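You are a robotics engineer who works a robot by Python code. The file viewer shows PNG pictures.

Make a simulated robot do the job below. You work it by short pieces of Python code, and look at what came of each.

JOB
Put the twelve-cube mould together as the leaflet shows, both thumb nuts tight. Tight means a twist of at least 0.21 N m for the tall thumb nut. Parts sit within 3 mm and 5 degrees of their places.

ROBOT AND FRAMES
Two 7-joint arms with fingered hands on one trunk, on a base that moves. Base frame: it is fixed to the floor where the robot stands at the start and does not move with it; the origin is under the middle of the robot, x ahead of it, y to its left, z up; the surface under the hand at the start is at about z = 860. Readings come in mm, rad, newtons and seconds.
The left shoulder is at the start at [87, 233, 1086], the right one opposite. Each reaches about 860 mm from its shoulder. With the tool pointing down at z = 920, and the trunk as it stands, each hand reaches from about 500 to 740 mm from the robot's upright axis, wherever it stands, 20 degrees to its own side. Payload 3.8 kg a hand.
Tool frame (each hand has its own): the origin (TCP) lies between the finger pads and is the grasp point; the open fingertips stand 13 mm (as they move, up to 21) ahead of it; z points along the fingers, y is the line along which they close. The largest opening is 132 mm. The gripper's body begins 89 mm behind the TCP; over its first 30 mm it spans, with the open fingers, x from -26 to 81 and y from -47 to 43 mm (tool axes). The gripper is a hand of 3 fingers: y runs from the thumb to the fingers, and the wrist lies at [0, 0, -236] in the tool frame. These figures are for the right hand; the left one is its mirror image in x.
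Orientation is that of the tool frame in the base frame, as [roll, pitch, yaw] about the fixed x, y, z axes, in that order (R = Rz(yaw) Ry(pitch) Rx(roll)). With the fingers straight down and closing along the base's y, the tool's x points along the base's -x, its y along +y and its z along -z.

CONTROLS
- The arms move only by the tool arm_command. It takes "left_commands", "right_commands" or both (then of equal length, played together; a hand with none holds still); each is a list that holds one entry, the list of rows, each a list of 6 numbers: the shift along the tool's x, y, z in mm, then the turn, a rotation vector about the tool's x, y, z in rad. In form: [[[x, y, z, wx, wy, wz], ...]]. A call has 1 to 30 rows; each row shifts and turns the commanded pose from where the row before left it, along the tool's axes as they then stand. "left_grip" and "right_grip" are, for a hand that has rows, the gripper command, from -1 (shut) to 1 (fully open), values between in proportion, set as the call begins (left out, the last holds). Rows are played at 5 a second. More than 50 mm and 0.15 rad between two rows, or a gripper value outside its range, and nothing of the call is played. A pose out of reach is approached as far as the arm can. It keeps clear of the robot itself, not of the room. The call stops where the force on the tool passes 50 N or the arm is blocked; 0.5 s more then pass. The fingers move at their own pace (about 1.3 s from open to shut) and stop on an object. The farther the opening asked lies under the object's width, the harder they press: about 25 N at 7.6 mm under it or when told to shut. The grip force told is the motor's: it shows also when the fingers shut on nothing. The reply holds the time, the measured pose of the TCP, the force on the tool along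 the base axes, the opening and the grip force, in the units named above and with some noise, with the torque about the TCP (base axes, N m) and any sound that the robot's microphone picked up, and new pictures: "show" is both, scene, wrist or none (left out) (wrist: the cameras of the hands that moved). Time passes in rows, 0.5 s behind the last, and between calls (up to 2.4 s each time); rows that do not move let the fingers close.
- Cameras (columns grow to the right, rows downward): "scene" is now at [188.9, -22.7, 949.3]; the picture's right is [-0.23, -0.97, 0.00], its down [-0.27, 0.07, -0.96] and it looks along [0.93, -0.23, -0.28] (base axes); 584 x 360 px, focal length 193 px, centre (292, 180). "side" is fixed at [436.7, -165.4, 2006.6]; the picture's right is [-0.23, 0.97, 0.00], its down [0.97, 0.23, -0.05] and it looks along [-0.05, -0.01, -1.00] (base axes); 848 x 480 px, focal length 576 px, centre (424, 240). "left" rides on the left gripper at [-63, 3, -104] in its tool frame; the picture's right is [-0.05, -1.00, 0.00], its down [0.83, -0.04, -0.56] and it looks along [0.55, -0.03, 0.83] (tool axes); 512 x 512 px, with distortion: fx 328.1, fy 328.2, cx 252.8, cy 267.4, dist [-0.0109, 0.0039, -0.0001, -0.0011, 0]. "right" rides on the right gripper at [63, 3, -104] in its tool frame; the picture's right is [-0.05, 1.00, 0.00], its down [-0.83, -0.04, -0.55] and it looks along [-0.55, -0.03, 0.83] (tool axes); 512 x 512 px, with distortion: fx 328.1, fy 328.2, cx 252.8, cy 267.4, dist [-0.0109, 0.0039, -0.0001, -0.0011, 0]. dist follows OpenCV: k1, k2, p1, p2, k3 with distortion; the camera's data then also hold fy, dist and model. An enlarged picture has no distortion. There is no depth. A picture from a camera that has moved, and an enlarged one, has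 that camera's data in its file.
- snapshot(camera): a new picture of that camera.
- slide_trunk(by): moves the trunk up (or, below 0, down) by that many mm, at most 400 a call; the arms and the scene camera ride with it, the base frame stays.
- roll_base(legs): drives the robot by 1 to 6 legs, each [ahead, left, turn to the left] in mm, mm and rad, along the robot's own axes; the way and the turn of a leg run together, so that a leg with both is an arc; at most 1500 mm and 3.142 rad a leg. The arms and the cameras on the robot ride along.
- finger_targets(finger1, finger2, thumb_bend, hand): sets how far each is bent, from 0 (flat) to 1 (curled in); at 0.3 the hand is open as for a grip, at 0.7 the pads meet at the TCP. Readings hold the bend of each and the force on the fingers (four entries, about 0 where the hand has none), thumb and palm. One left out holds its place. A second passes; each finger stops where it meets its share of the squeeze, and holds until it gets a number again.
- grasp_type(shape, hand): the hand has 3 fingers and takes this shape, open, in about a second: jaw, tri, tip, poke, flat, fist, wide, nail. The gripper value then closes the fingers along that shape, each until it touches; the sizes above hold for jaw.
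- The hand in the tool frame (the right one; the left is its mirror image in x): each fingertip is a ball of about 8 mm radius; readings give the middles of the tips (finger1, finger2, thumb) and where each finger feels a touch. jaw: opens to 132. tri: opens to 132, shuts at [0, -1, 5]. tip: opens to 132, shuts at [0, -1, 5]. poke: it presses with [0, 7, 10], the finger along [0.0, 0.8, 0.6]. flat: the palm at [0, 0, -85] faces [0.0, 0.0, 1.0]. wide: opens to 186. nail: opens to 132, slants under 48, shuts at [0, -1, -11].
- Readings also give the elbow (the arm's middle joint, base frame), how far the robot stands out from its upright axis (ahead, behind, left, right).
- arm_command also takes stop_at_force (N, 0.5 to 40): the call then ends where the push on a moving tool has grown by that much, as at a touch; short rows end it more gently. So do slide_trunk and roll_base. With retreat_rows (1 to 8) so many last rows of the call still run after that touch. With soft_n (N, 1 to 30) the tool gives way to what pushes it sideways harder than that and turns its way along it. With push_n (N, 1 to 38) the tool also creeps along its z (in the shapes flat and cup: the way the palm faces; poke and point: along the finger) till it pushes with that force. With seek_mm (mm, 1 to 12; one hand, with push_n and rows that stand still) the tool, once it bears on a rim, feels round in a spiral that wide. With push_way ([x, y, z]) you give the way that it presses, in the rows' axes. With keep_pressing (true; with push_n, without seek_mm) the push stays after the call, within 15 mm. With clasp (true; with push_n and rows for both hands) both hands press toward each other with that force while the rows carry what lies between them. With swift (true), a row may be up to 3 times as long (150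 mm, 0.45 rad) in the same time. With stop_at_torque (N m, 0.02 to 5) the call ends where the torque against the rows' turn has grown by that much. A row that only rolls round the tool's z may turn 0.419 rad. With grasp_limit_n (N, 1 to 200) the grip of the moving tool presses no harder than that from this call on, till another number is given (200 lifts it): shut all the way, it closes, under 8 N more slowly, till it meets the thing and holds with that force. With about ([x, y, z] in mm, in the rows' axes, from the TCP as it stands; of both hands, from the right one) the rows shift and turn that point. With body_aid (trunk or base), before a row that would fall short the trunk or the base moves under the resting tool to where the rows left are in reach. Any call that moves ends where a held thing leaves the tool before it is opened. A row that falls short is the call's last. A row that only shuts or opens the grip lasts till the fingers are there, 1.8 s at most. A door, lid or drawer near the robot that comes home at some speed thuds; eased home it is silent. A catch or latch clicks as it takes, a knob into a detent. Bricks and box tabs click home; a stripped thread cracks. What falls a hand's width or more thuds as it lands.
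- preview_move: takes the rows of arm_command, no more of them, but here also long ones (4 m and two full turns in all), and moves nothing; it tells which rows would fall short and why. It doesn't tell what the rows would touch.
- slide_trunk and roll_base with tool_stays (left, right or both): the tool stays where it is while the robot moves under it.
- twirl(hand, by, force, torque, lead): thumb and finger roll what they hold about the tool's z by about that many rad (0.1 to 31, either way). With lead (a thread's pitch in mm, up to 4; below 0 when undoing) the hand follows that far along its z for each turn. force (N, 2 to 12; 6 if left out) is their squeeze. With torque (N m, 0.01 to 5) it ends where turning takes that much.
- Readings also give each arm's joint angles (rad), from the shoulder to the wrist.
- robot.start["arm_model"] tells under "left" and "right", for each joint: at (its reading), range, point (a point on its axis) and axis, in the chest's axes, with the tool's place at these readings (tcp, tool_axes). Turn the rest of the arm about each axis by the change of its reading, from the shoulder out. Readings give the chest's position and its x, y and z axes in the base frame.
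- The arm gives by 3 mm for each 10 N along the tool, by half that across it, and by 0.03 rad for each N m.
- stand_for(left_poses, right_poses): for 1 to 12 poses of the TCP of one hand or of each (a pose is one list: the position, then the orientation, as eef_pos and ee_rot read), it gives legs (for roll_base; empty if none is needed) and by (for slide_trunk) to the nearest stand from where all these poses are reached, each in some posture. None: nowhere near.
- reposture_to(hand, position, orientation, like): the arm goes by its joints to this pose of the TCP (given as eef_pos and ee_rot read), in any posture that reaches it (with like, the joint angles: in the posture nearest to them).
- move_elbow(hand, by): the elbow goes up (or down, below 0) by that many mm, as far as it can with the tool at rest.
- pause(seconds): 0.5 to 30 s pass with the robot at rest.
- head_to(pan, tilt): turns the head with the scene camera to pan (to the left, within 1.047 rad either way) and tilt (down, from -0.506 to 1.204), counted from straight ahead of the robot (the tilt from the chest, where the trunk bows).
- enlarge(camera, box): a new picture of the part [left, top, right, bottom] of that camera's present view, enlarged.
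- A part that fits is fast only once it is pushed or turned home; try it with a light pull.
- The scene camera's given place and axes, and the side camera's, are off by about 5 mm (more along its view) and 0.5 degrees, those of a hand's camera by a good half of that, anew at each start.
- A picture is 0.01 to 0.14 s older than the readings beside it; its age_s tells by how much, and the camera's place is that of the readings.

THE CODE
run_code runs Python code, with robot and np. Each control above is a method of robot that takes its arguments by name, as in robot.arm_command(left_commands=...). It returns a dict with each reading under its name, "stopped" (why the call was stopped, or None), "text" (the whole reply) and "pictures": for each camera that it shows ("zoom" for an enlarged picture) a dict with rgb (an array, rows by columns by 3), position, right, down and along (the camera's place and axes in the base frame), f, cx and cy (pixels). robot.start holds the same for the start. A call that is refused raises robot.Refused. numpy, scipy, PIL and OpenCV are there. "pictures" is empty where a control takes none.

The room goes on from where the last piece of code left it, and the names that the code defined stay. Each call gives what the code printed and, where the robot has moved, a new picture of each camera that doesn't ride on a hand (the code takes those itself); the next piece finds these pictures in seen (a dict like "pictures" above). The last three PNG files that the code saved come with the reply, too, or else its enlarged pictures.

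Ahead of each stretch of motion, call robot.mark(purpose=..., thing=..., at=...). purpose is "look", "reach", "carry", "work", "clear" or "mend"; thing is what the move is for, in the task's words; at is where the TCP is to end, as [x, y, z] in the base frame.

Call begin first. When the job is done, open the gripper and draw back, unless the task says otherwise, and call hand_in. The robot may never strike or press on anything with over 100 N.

Request:
begin()

```text
The code runs in /workdir/runs/start0.
clock: 0.0
left_eef_pos: [434.8, -59.6, 987.0]
left_ee_rot: [-3.14, 0.0, -3.141]
left_ft_force: [-0.1, 0.3, -0.2]
left_torque: [-0.01, 0.04, -0.01]
left_finger_gap: 131.6
left_gripper_force: 0.0
left_shape: jaw
left_bend: [0.3, 0.3, 0.3]
left_finger forces: [0.0, 0.0, 0.0, 0.1, 0.0, 0.0]
left_fingertips: [[-12.7, 74.1, 5.0], [12.0, 73.4, 5.9], [-0.1, -75.0, 4.2]]
left_joint angles: [2.246, 0.583, -1.197, 1.599, -1.312, 1.723, -0.023]
left_elbow: [400.9, 231.9, 1171.1]
right_eef_pos: [294.4, -326.0, 1100.9]
right_ee_rot: [3.141, 0.002, 3.141]
right_ft_force: [0.4, 0.5, -0.4]
right_torque: [0.01, 0.0, -0.01]
right_finger_gap: 132.1
right_gripper_force: 0.0
right_shape: jaw
right_bend: [0.3, 0.3, 0.3]
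right_finger forces: [0.0, 0.1, 0.0, 0.1, 0.0, 0.1]
right_fingertips: [[12.3, 74.2, 4.9], [-11.7, 73.6, 5.0], [-0.2, -74.8, 3.1]]
right_joint angles: [0.993, 1.997, 0.274, 2.11, -0.777, 1.967, 2.512]
right_elbow: [119.5, -528.2, 1202.9]
trunk travel left (down, up): [-375.0, 107.0]
robot x, y, heading: [0.7, -1.1, -0.001]
stands out: [523.0, 280.0, 310.0, 604.0]
chest position: [42.2, 0.9, 1075.0]
chest axes: [[0.8929, 0.0, -0.4503], [0.0, 1.0, 0.0], [0.4503, 0.0, 0.8929]]
head pan, tilt: [-0.237, 0.281]
at 0 s; pictures: scene, side
```

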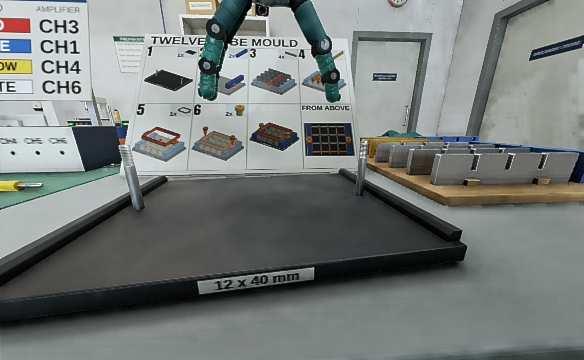

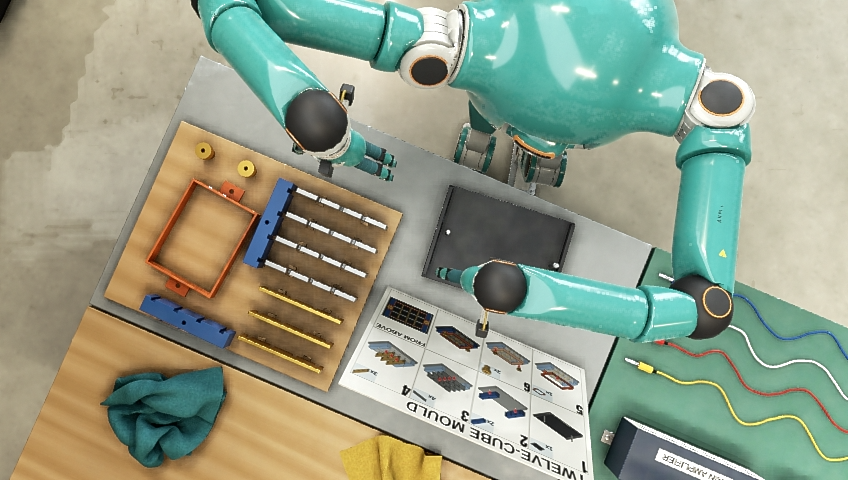

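```python
print(robot.start.keys())
for k,v in robot.start.items():
    if k not in('pictures','text'): print(k,v)
from PIL import Image
import os
print(os.getcwd())
def save(r,name,key='zoom'):
    p=r['pictures'][key]; Image.fromarray(p['rgb']).save(name); return p
r=robot.enlarge(camera='side',box=[335,280,605,480]); p=r['pictures']['zoom']; print(p['rgb'].shape, {k:v for k,v in p.items() if k!='rgb'})
Image.fromarray(p['rgb']).rotate(180).save('a.png')
r=robot.enlarge(camera='scene',box=[115,25,365,180]); save(r,'b.png')
r=robot.enlarge(camera='side',box=[100,110,410,400]); save(r,'c.png')
```

```text
dict_keys(['stopped', 'text', 'clock', 'left_eef_pos', 'left_ee_rot', 'left_ft_force', 'left_torque', 'left_finger_gap', 'left_gripper_force', 'left_shape', 'left_bend', 'left_finger forces', 'left_fingertips', 'left_joint angles', 'left_elbow', 'right_eef_pos', 'right_ee_rot', 'right_ft_force', 'right_torque', 'right_finger_gap', 'right_gripper_force', 'right_shape', 'right_bend', 'right_finger forces', 'right_fingertips', 'right_joint angles', 'right_elbow', 'trunk travel left (down, up)', 'robot x, y, heading', 'stands out', 'chest position', 'chest axes', 'head pan, tilt', 'pictures', 'arm_model'])
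stopped None
clock 0.0
left_eef_pos [434.8, -59.6, 987.0]
left_ee_rot [-3.14, 0.0, -3.141]
left_ft_force [-0.1, 0.3, -0.2]
left_torque [-0.01, 0.04, -0.01]
left_finger_gap 131.6
left_gripper_force 0.0
left_shape jaw
left_bend [0.3, 0.3, 0.3]
left_finger forces [0.0, 0.0, 0.0, 0.1, 0.0, 0.0]
left_fingertips [[-12.7, 74.1, 5.0], [12.0, 73.4, 5.9], [-0.1, -75.0, 4.2]]
left_joint angles [2.246, 0.583, -1.197, 1.599, -1.312, 1.723, -0.023]
left_elbow [400.9, 231.9, 1171.1]
right_eef_pos [294.4, -326.0, 1100.9]
right_ee_rot [3.141, 0.002, 3.141]
right_ft_force [0.4, 0.5, -0.4]
right_torque [0.01, 0.0, -0.01]
right_finger_gap 132.1
right_gripper_force 0.0
right_shape jaw
right_bend [0.3, 0.3, 0.3]
right_finger forces [0.0, 0.1, 0.0, 0.1, 0.0, 0.1]
right_fingertips [[12.3, 74.2, 4.9], [-11.7, 73.6, 5.0], [-0.2, -74.8, 3.1]]
right_joint angles [0.993, 1.997, 0.274, 2.11, -0.777, 1.967, 2.512]
right_elbow [119.5, -528.2, 1202.9]
trunk travel left (down, up) [-375.0, 107.0]
robot x, y, heading [0.7, -1.1, -0.001]
stands out [523.0, 280.0, 310.0, 604.0]
chest position [42.2, 0.9, 1075.0]
chest axes [[0.8929, 0.0, -0.4503], [0.0, 1.0, 0.0], [0.4503, 0.0, 0.8929]]
head pan, tilt [-0.237, 0.281]
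arm_model {'left': {'at': [2.24659, 0.58329, -1.19642, 1.59925, -1.31161, 1.72212, -0.02356], 'range': [[-1.15192, 2.96706], [-0.40143, 2.56563], [-2.56563, 2.56563], [0.03491, 2.51327], [-2.86234, 2.86234], [-2.00713, 2.00713], [-3.00197, 3.00197]], 'point': [[20.0, 173.9, 0.0], [35.9, 233.1, 31.7], [108.4, 241.8, 95.2], [276.7, 232.8, 248.1], [294.3, 140.5, 281.5], [284.8, -59.5, 310.9], [309.5, -59.5, 261.8]], 'axis': [[0.0, -0.9553, -0.2955], [-0.6256, -0.2306, 0.7453], [-0.7491, -0.0895, -0.6564], [0.662, -0.1397, -0.7364], [0.0471, 0.9883, -0.1451], [0.8927, 0.0236, 0.4501], [-0.4502, 0.0001, 0.8929]], 'slides': [False, False, False, False, False, False, False], 'tcp': [391.2, -59.5, 99.8], 'tool_axes': [[-0.8929, 0.0, -0.4502], [0.0001, 1.0, -0.0001], [0.4502, -0.0001, -0.8929]]}, 'right': {'at': [0.99274, 1.99631, 0.27454, 2.10958, -0.77754, 1.96629, 2.51135], 'range': [[-1.15192, 2.96706], [-0.40143, 2.56563], [-2.56563, 2.56563], [0.03491, 2.51327], [-2.86234, 2.86234], [-2.00713, 2.00713], [-3.00197, 3.00197]], 'point': [[20.0, -173.9, 0.0], [37.1, -240.2, 8.8], [26.9, -329.9, 43.5], [12.2, -530.0, 151.1], [43.8, -477.7, 229.9], [106.9, -326.9, 349.1], [131.7, -326.9, 300.0]], 'axis': [[0.0, -0.9553, 0.2955], [-0.5464, -0.2475, -0.8001], [-0.1048, -0.9276, 0.3585], [-0.948, 0.2022, 0.246], [0.3118, 0.7455, 0.589], [-0.7207, 0.5896, -0.3647], [0.4513, -0.0004, -0.8924]], 'slides': [False, False, False, False, False, False, False], 'tcp': [213.6, -327.0, 138.2], 'tool_axes': [[-0.8924, 0.0003, -0.4513], [0.0004, 1.0, -0.0002], [0.4513, -0.0004, -0.8924]]}}
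/workdir/runs/start0
(480, 848, 3) {'position': array([ 436.7, -165.4, 2006.6]), 'right': array([-0.2276,  0.9738,  0.    ]), 'down': array([ 0.9725,  0.2273, -0.0506]), 'along': array([-0.0493, -0.0115, -0.9987]), 'f': 1383.5, 'cx': 313.6, 'cy': -96.0, 'age_s': 0.087}
at 0 s; pictures: a.png, b.png, c.png
```

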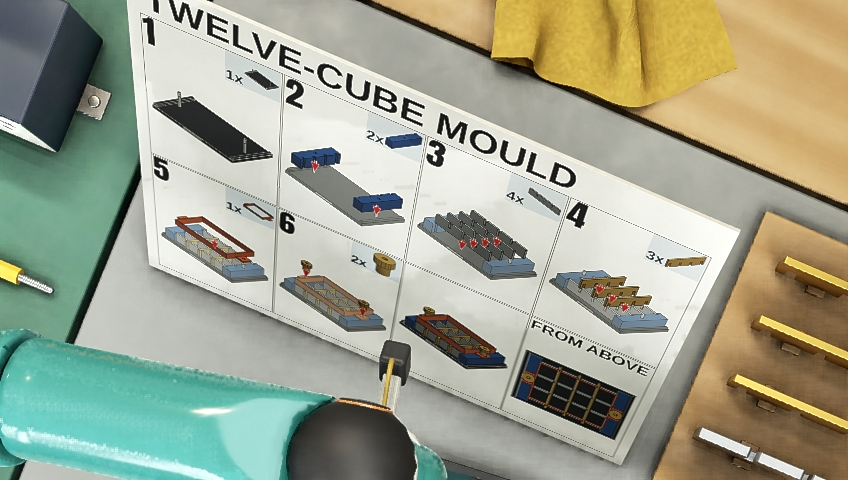

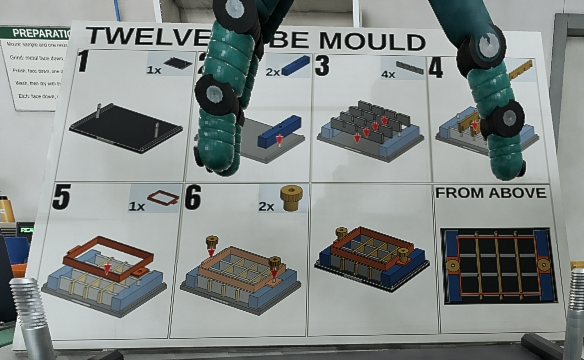

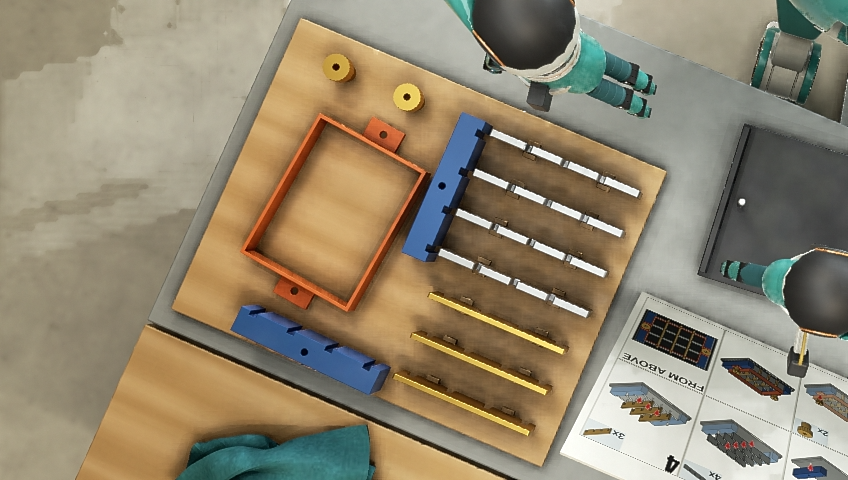

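```python
ims=[]
for box in ([165,45,275,110],[265,45,375,110],[125,100,235,175],[225,100,365,175]):
    r=robot.enlarge(camera='scene',box=box); ims.append(r['pictures']['zoom']['rgb'])
print([i.shape for i in ims])
Image.fromarray(np.vstack([np.hstack(ims[:2]),np.hstack(ims[2:])])).save('a.png')
ims=[]
for box in ([465,370,545,440],[415,345,495,410],[355,325,435,390],[372,285,452,345]):
    r=robot.enlarge(camera='side',box=box); ims.append(r['pictures']['zoom']['rgb'][::-1,::-1])
Image.fromarray(np.vstack([np.hstack(ims[:2]),np.hstack(ims[2:])])).save('b.png')
ims=[]
for box in ([355,110,470,210],[460,110,584,210]):
    r=robot.enlarge(camera='scene',box=box); ims.append(r['pictures']['zoom']['rgb'])
Image.fromarray(np.hstack(ims)).save('c.png')
```

```text
[(360, 584, 3), (360, 584, 3), (360, 584, 3), (360, 584, 3)]
at 0 s; pictures: a.png, b.png, c.png
```

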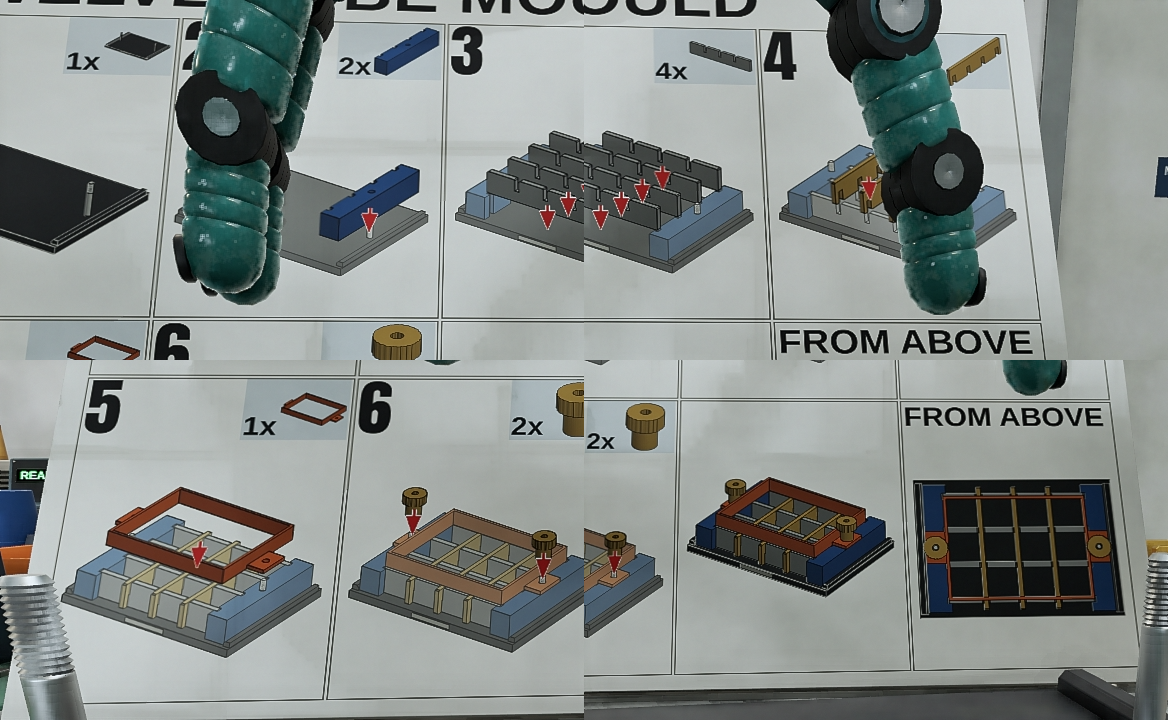

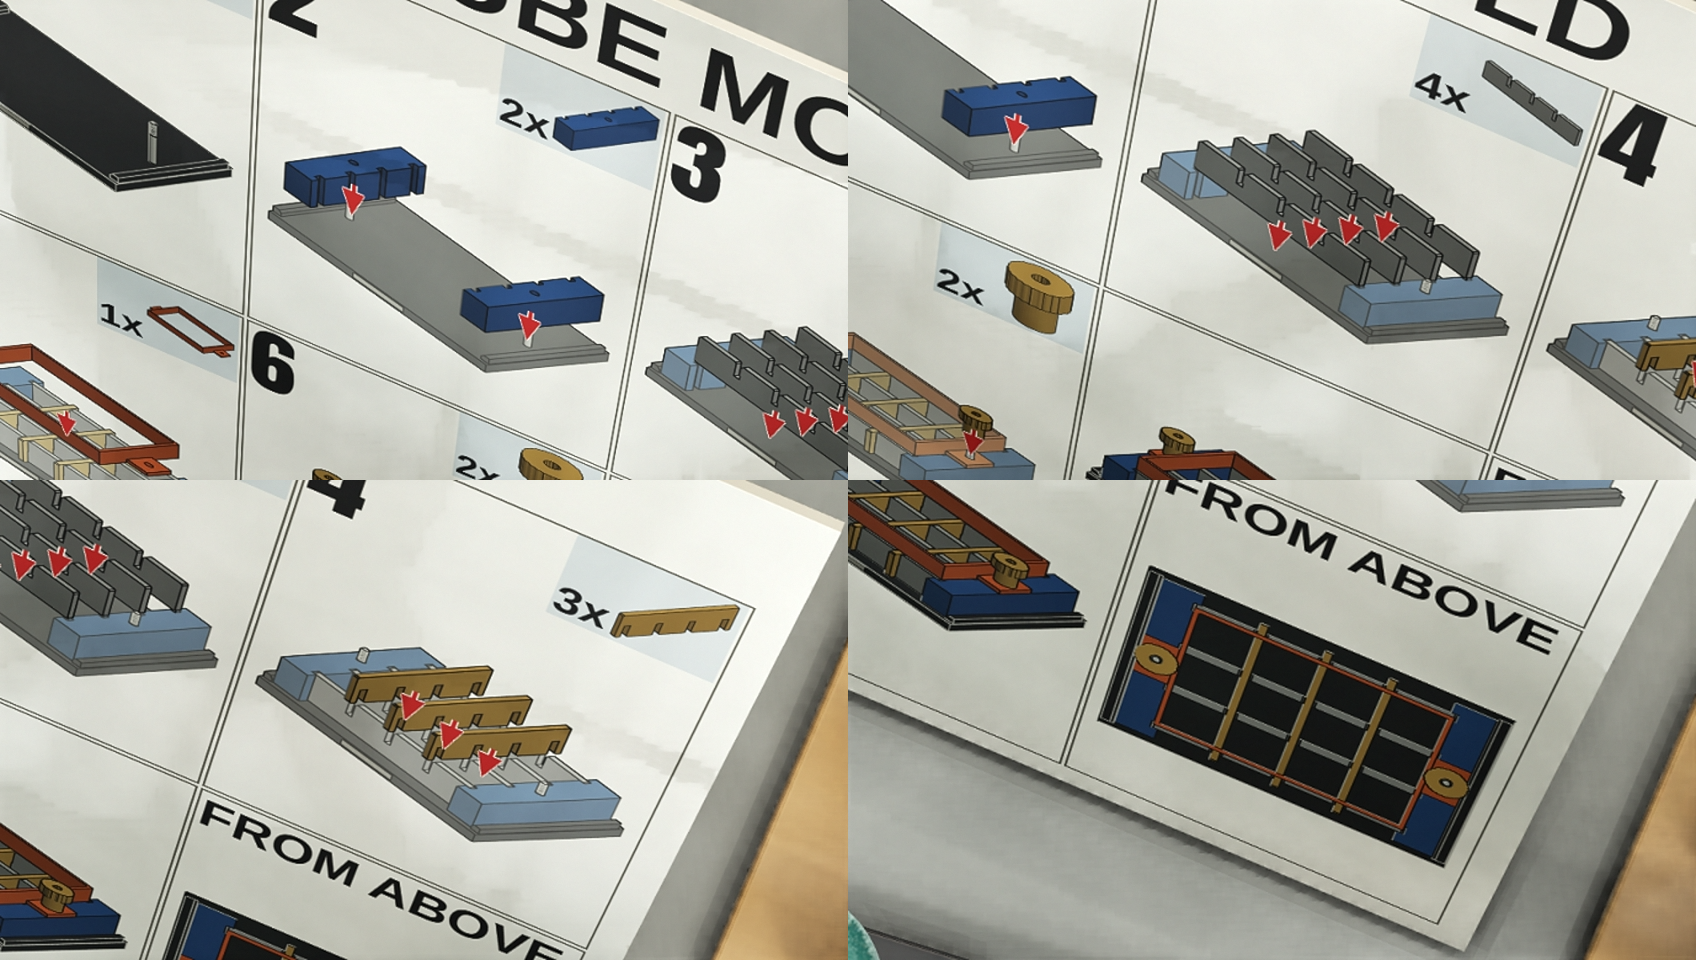

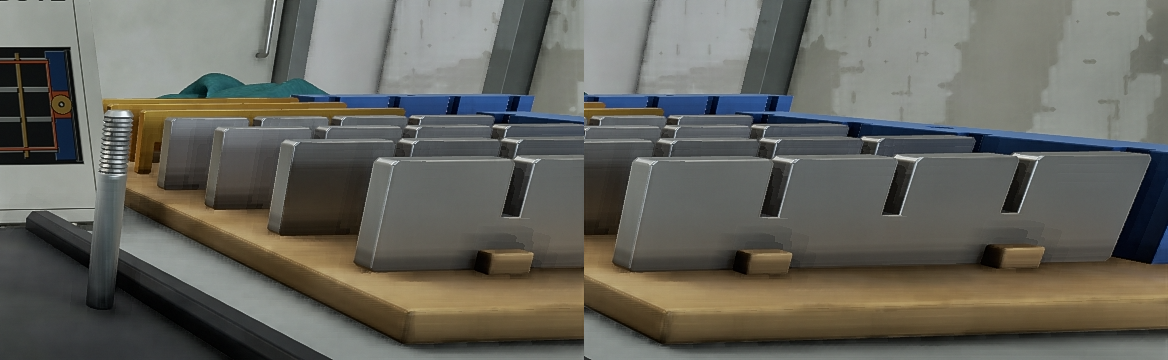

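```python
Z={}
def zoom(cam,box,name=None):
    r=robot.enlarge(camera=cam,box=box); p=r['pictures']['zoom']
    if name: Image.fromarray(p['rgb']).save(name+'.png'); Z[name]=p
    return p
zoom('side',[230,170,400,310],'a')
zoom('side',[410,175,590,295],'b')
zoom('side',[130,275,350,390],'c')
for n in 'abc': print({k:v for k,v in Z[n].items() if k!='rgb'})
print({k:v for k,v in robot.start['pictures']['side'].items() if k!='rgb'})
print({k:v for k,v in robot.start['pictures']['scene'].items() if k!='rgb'})
```

```text
{'position': array([ 436.7, -165.4, 2006.6]), 'right': array([-0.2276,  0.9738,  0.    ]), 'down': array([ 0.9725,  0.2273, -0.0506]), 'along': array([-0.0493, -0.0115, -0.9987]), 'f': 1976.5, 'cx': 797.7, 'cy': 240.0, 'age_s': 0.087}
{'position': array([ 436.7, -165.4, 2006.6]), 'right': array([-0.2276,  0.9738,  0.    ]), 'down': array([ 0.9725,  0.2273, -0.0506]), 'along': array([-0.0493, -0.0115, -0.9987]), 'f': 2305.9, 'cx': 120.0, 'cy': 260.0, 'age_s': 0.087}
{'position': array([ 436.7, -165.4, 2006.6]), 'right': array([-0.2276,  0.9738,  0.    ]), 'down': array([ 0.9725,  0.2273, -0.0506]), 'along': array([-0.0493, -0.0115, -0.9987]), 'f': 2222.0, 'cx': 1133.2, 'cy': -116.5, 'age_s': 0.087}
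{'position': array([ 436.7, -165.4, 2006.6]), 'right': array([-0.2276,  0.9738,  0.    ]), 'down': array([ 0.9725,  0.2273, -0.0506]), 'along': array([-0.0493, -0.0115, -0.9987]), 'f': 576.5, 'cx': 424.0, 'cy': 240.0, 'age_s': 0.087}
{'position': array([188.9, -22.7, 949.3]), 'right': array([-0.2345, -0.9721,  0.    ]), 'down': array([-0.2694,  0.065 , -0.9608]), 'along': array([ 0.9341, -0.2253, -0.2771]), 'f': 193.0, 'cx': 292.0, 'cy': 180.0, 'age_s': 0.021}
at 0 s; pictures: a.png, b.png, c.png
```

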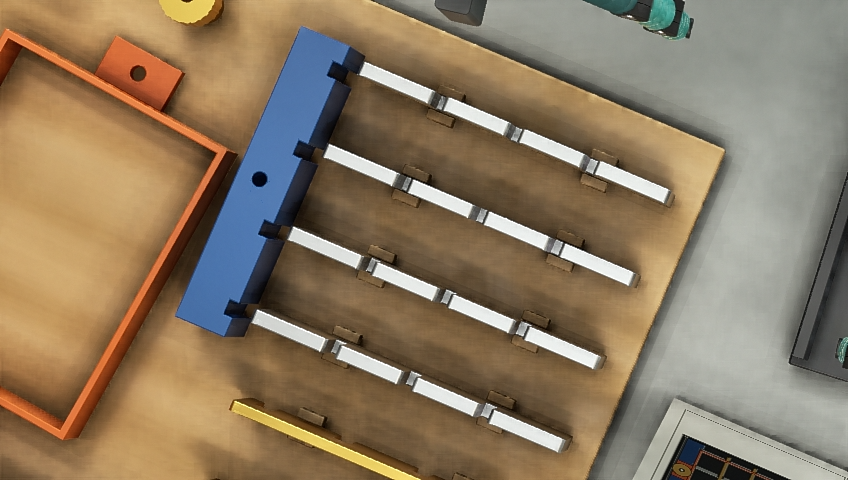

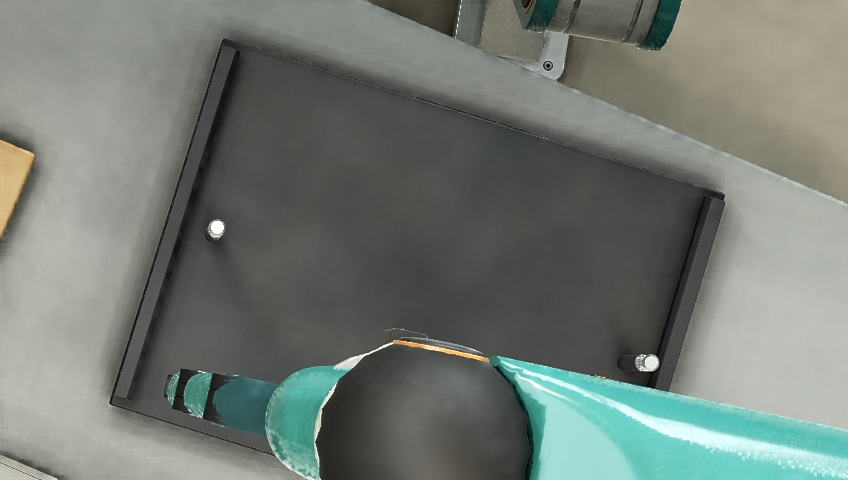

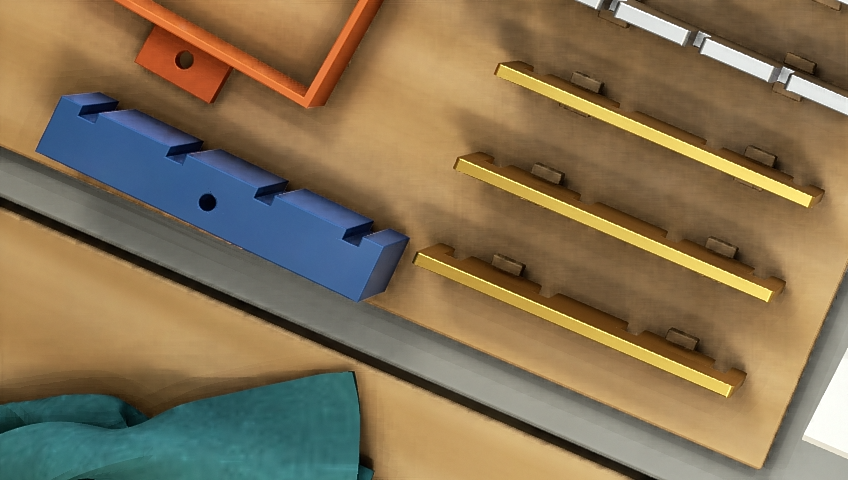

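```python
P0={}
for c in ('left','right'):
    r=robot.snapshot(camera=c); p=r['pictures'][c]; P0[c]=p
    print({k:v for k,v in p.items() if k!='rgb'})
Image.fromarray(np.hstack([P0['left']['rgb'],P0['right']['rgb']])).resize((2048,1024),Image.LANCZOS).save('a.png')
zoom('side',[180,130,290,210],'b')
zoom('side',[130,165,290,310],'c')
```

```text
{'position': array([ 498. ,  -56.2, 1092.1]), 'right': array([ 0.0529, -0.9986,  0.0017]), 'down': array([-0.8306, -0.043 ,  0.5552]), 'along': array([-0.5543, -0.0307, -0.8318]), 'f': 328.1, 'cx': 252.8, 'cy': 267.4, 'fy': 328.2, 'dist': array([-0.0109,  0.0039, -0.0001, -0.0011,  0.    ]), 'model': 'radial', 'age_s': 0.03}
{'position': array([ 231.9, -322.9, 1205.5]), 'right': array([5.220e-02, 9.986e-01, 6.000e-04]), 'down': array([ 0.8303, -0.0437,  0.5557]), 'along': array([ 0.5549, -0.0285, -0.8314]), 'f': 328.1, 'cx': 252.8, 'cy': 267.4, 'fy': 328.2, 'dist': array([-0.0109,  0.0039, -0.0001, -0.0011,  0.    ]), 'model': 'radial', 'age_s': 0.017}
at 0 s; pictures: b.png, c.png
```

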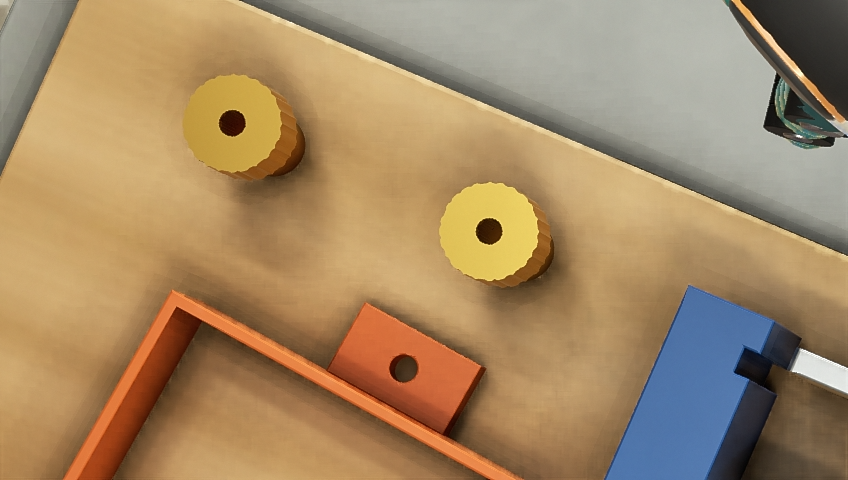

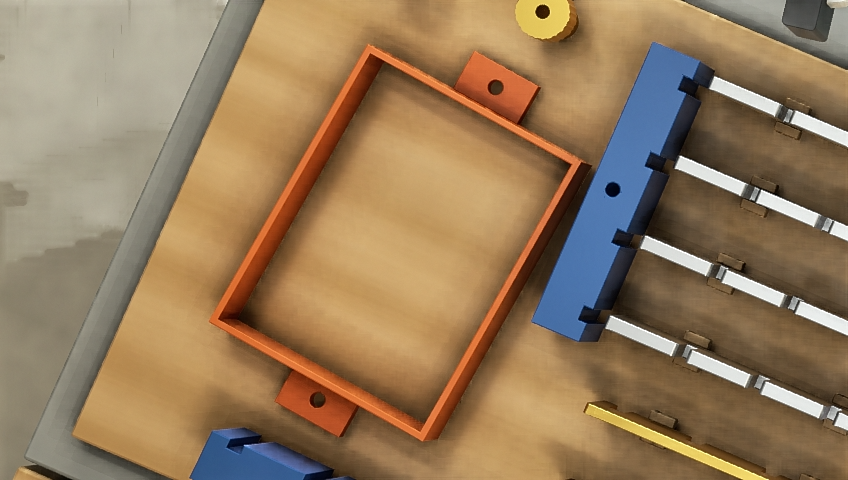

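View /workdir/runs/start0/a.png

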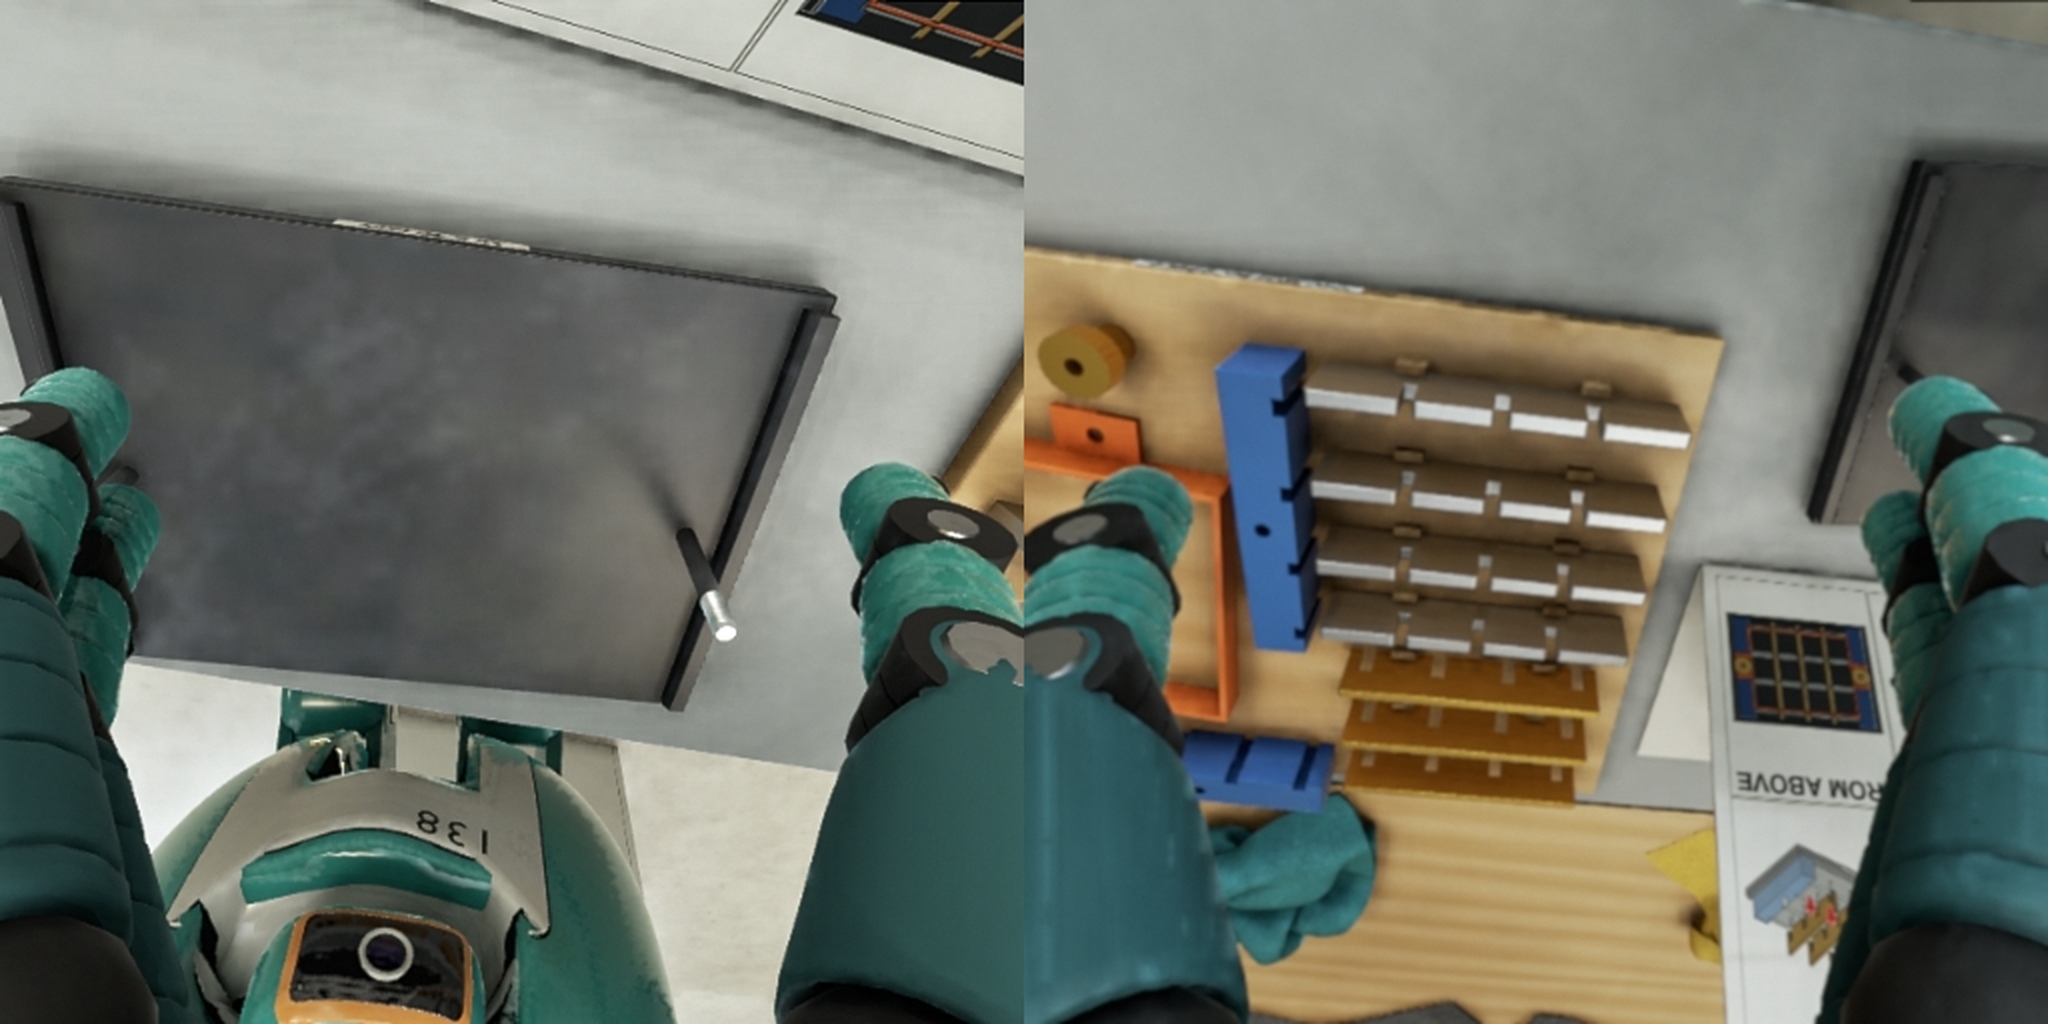

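```python
import cv2, pickle, time
from scipy.spatial.transform import Rotation as Rot
from scipy.optimize import least_squares
SIZE={'side':(848,480),'scene':(584,360),'left':(512,512),'right':(512,512)}
F0={'side':(576.5,424,240),'scene':(193.0,292,180),'left':(328.1,252.8,267.4),'right':(328.1,252.8,267.4)}
def mosaic(cam,box,s=6):
    W,H=SIZE[cam]; f,cx,cy=F0[cam]
    tw,th=W/s,H/s
    l,t,r,b=box
    nx=int(np.ceil((r-l-4)/(tw-4))); ny=int(np.ceil((b-t-4)/(th-4)))
    nx=max(nx,1);ny=max(ny,1)
    OW,OH=int((r-l)*s),int((b-t)*s)
    out=np.zeros((OH,OW,3),np.float32); wt=np.zeros((OH,OW),np.float32)
    Fo=f*s; CX=(cx-l)*s; CY=(cy-t)*s
    ps=[]
    for j in range(ny):
        for i in range(nx):
            x0=l+(r-l-tw)*(i/(nx-1) if nx>1 else .5); y0=t+(b-t-th)*(j/(ny-1) if ny>1 else .5)
            x0=min(max(x0,0),W-tw); y0=min(max(y0,0),H-th)
            p=robot.enlarge(camera=cam,box=[x0,y0,x0+tw,y0+th])['pictures']['zoom']
            k=Fo/p['f']
            # pixel centres at +0.5
            M=np.array([[k,0,k*(0.5-p['cx'])+CX-0.5],[0,k,k*(0.5-p['cy'])+CY-0.5]])
            h,w=p['rgb'].shape[:2]
            m=np.minimum.outer(np.minimum(np.arange(h),np.arange(h)[::-1]),np.minimum(np.arange(w),np.arange(w)[::-1])).astype(np.float32)+0.01
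            im=cv2.warpAffine(p['rgb'].astype(np.float32),M,(OW,OH),flags=cv2.INTER_LINEAR,borderMode=cv2.BORDER_REPLICATE); mm=cv2.warpAffine(m,M,(OW,OH))
            out+=im*mm[...,None]; wt+=mm; ps.append(p)
    out=(out/np.maximum(wt,1e-6)[...,None]).clip(0,255).astype(np.uint8)
    d={k:np.mean([q[k] for q in ps],0) for k in('position','right','down','along')}
    d.update(rgb=out,f=Fo,cx=CX,cy=CY,cam=cam)
    return d
t=time.time()
M={}
M['side']=mosaic('side',[95,110,600,400])
M['scene']=mosaic('scene',[0,120,584,340])
M['left']=mosaic('left',[0,70,430,370],4)
M['right']=mosaic('right',[0,60,512,420],4)
print(time.time()-t)
pickle.dump(M,open('M0.pkl','wb'))
for k in M: print(k,M[k]['rgb'].shape,{a:v for a,v in M[k].items() if a!='rgb'})
Image.fromarray(M['scene']['rgb']).resize((1752,660)).save('a.png')
Image.fromarray(M['left']['rgb']).save('b.png')
Image.fromarray(M['right']['rgb']).save('c.png')
```

```text
85.11620855331421
side (1740, 3030, 3) {'position': array([ 436.7, -165.4, 2006.6]), 'right': array([-0.2276,  0.9738,  0.    ]), 'down': array([ 0.9725,  0.2273, -0.0506]), 'along': array([-0.0493, -0.0115, -0.9987]), 'f': 3459.0, 'cx': 1974, 'cy': 780, 'cam': 'side'}
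scene (1320, 3504, 3) {'position': array([188.9, -22.7, 949.3]), 'right': array([-0.2345, -0.9721,  0.    ]), 'down': array([-0.2694,  0.065 , -0.9608]), 'along': array([ 0.9341, -0.2253, -0.2771]), 'f': 1158.0, 'cx': 1752, 'cy': 360, 'cam': 'scene'}
left (1200, 1720, 3) {'position': array([ 498. ,  -56.2, 1092.1]), 'right': array([ 0.0529, -0.9986,  0.0017]), 'down': array([-0.8306, -0.043 ,  0.5552]), 'along': array([-0.5543, -0.0307, -0.8318]), 'f': 1312.4, 'cx': 1011.2, 'cy': 789.5999999999999, 'cam': 'left'}
right (1440, 2048, 3) {'position': array([ 231.9, -322.9, 1205.5]), 'right': array([5.220e-02, 9.986e-01, 6.000e-04]), 'down': array([ 0.8303, -0.0437,  0.5557]), 'along': array([ 0.5549, -0.0285, -0.8314]), 'f': 1312.4, 'cx': 1011.2, 'cy': 829.5999999999999, 'cam': 'right'}
at 0 s; pictures: a.png, b.png
```

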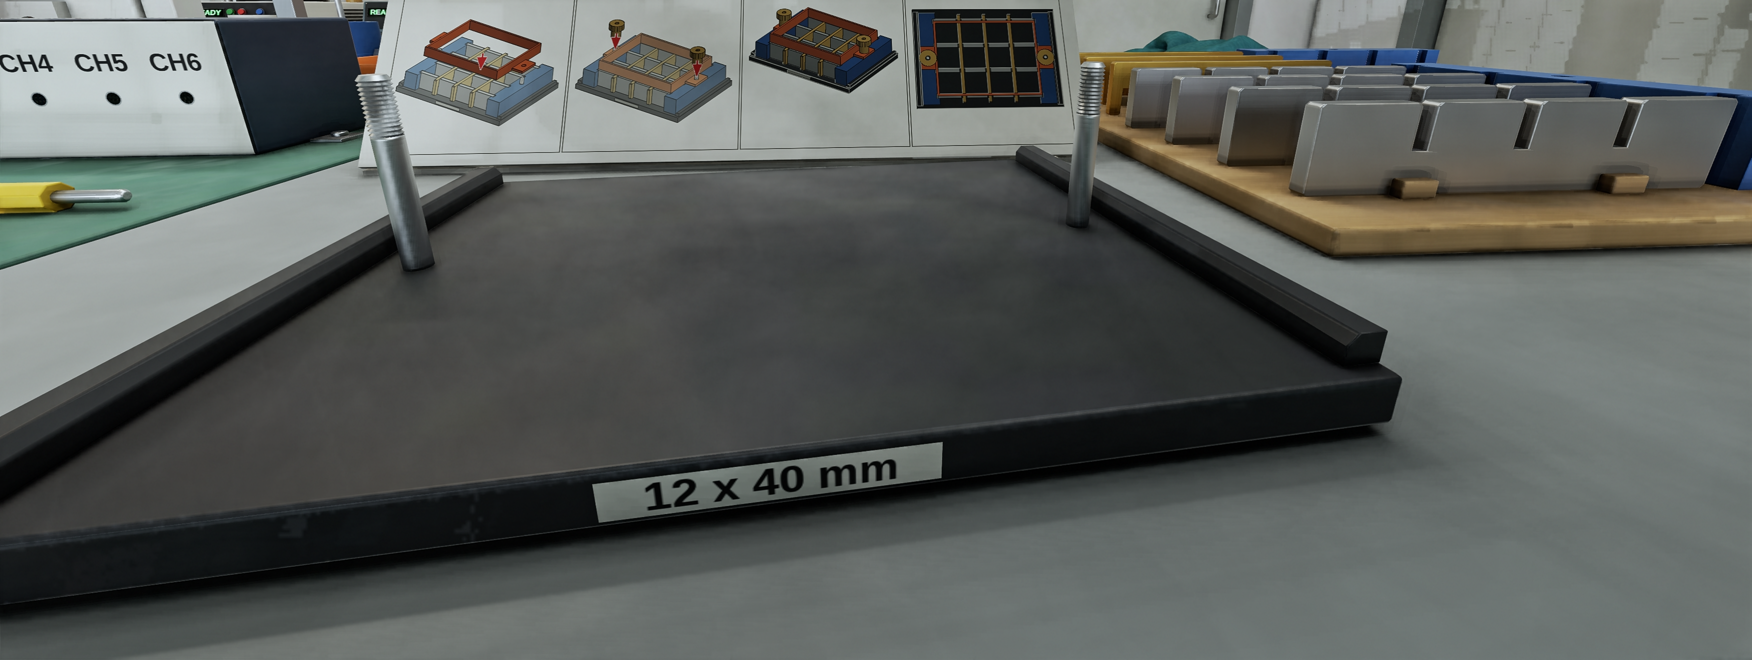

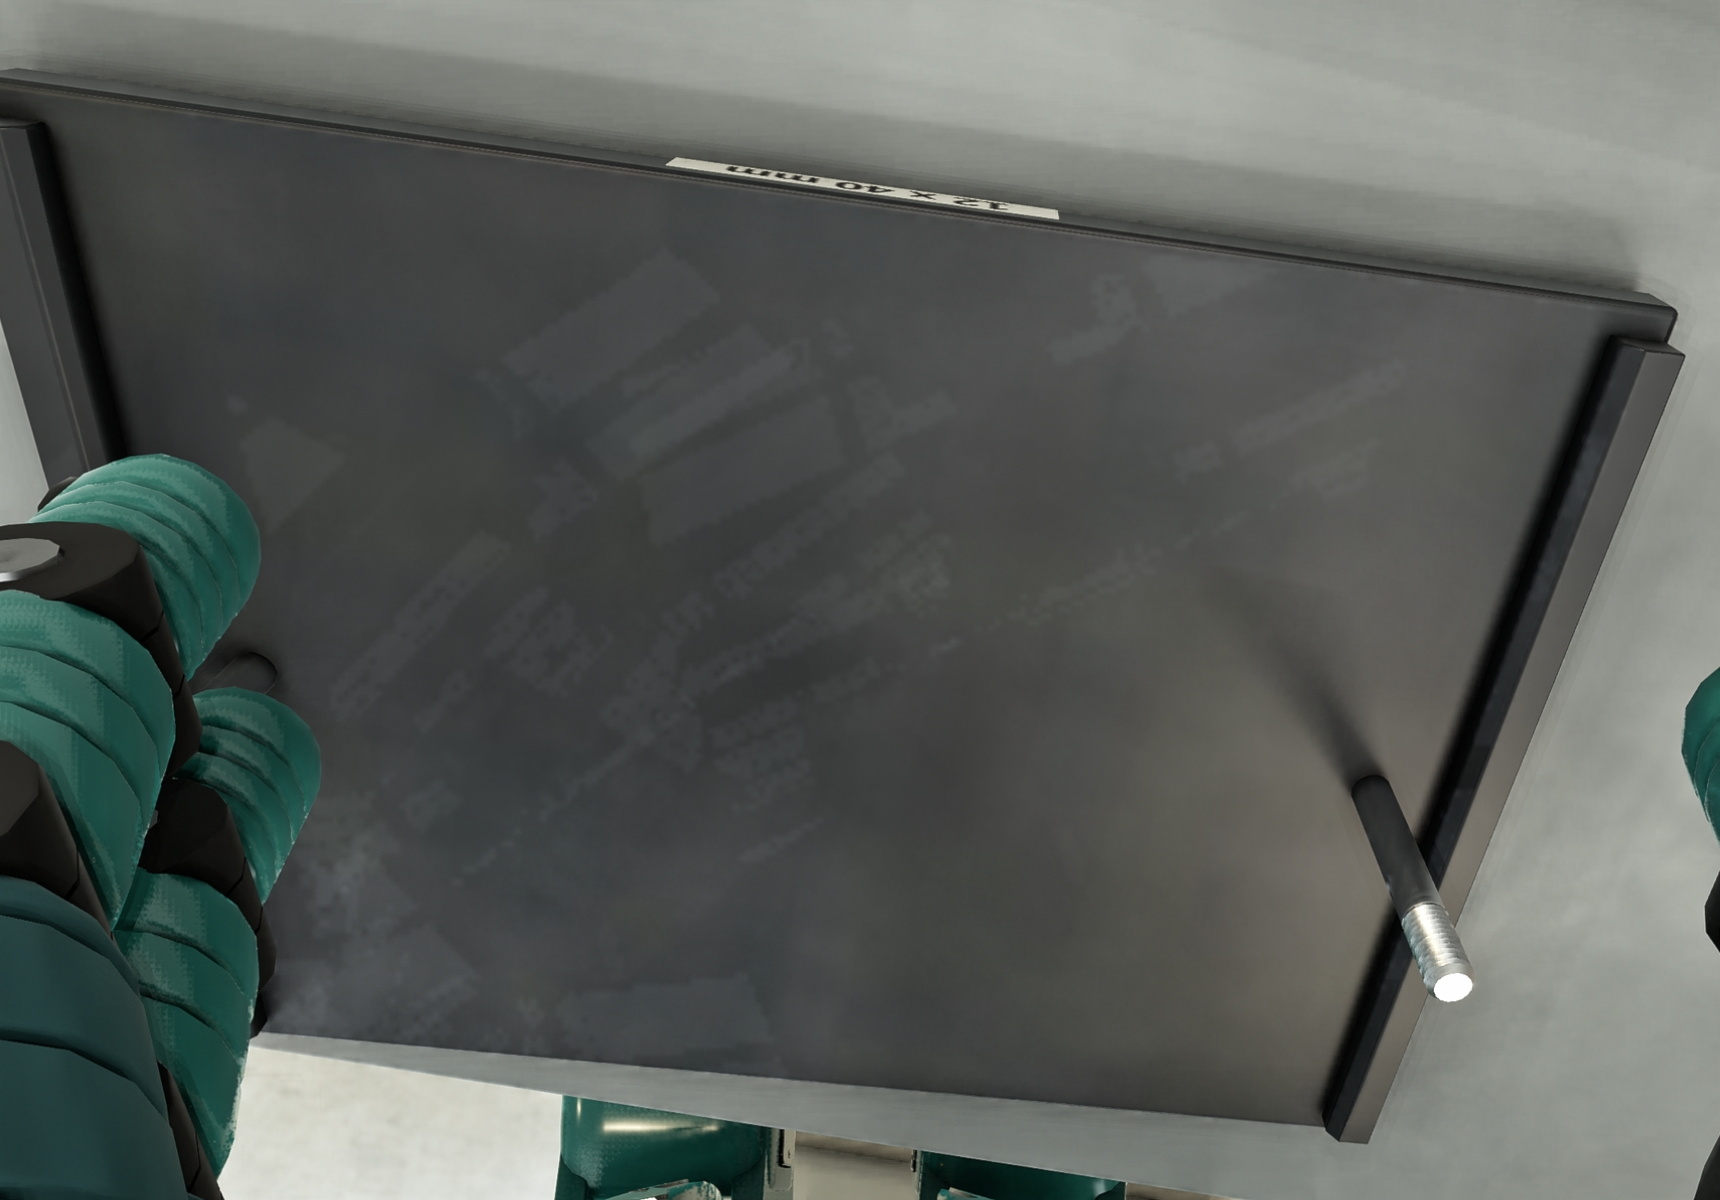

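View /workdir/runs/start0/c.png

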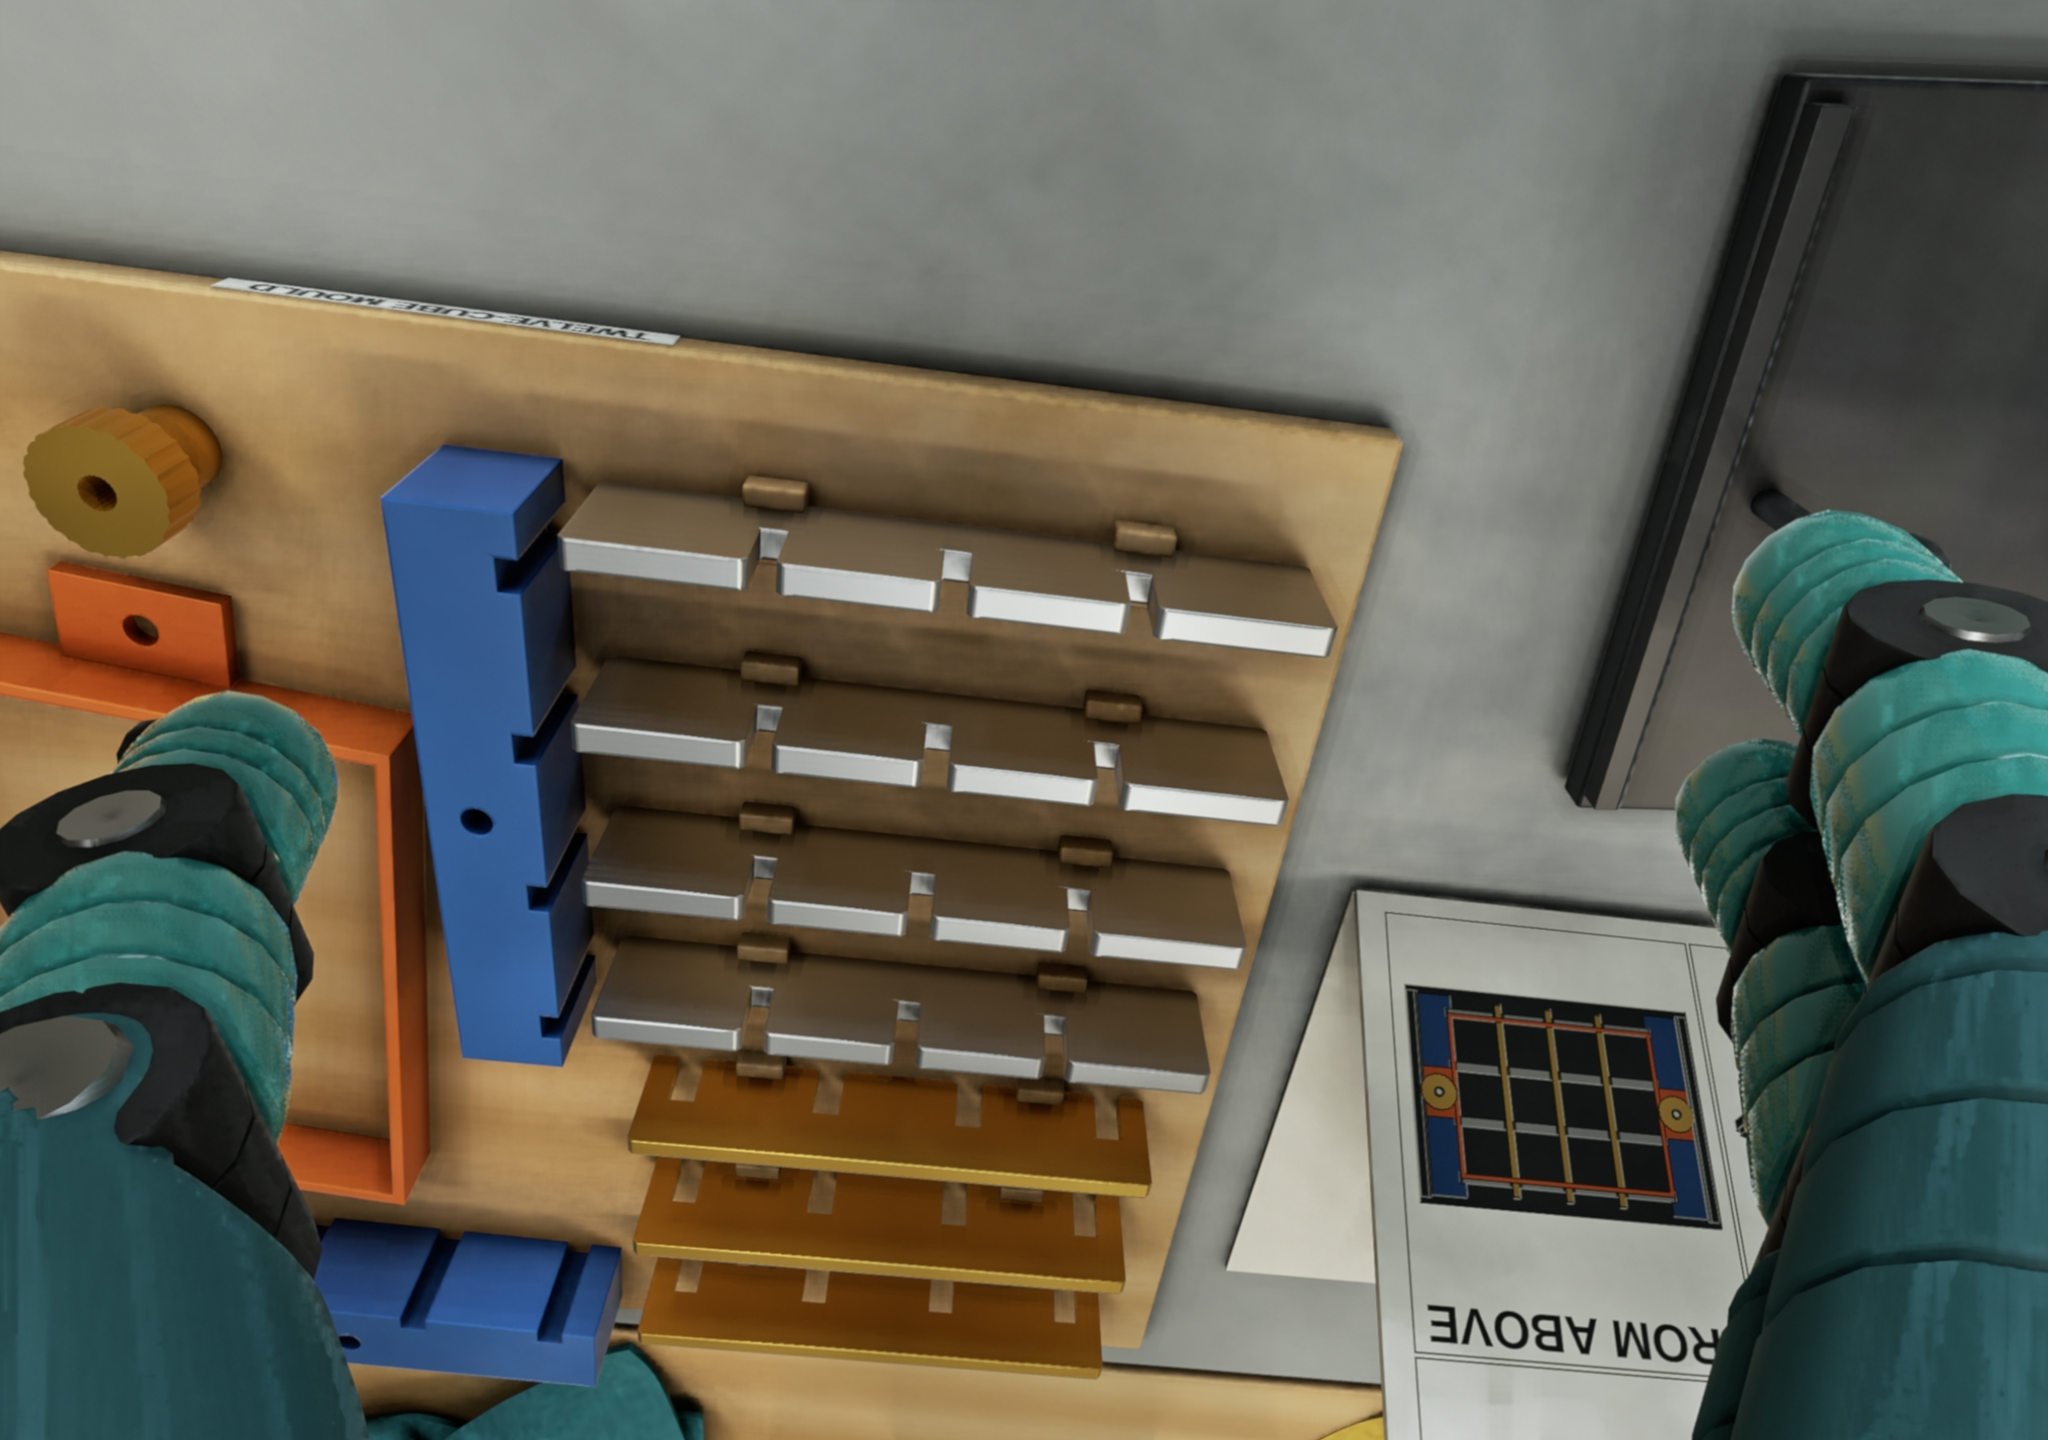

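```python
Image.fromarray(M['side']['rgb'][:, :1900]).save('a.png')
Image.fromarray(M['side']['rgb'][400:1200, 1900:]).save('b.png')
```

```text
at 0 s; pictures: a.png, b.png
```

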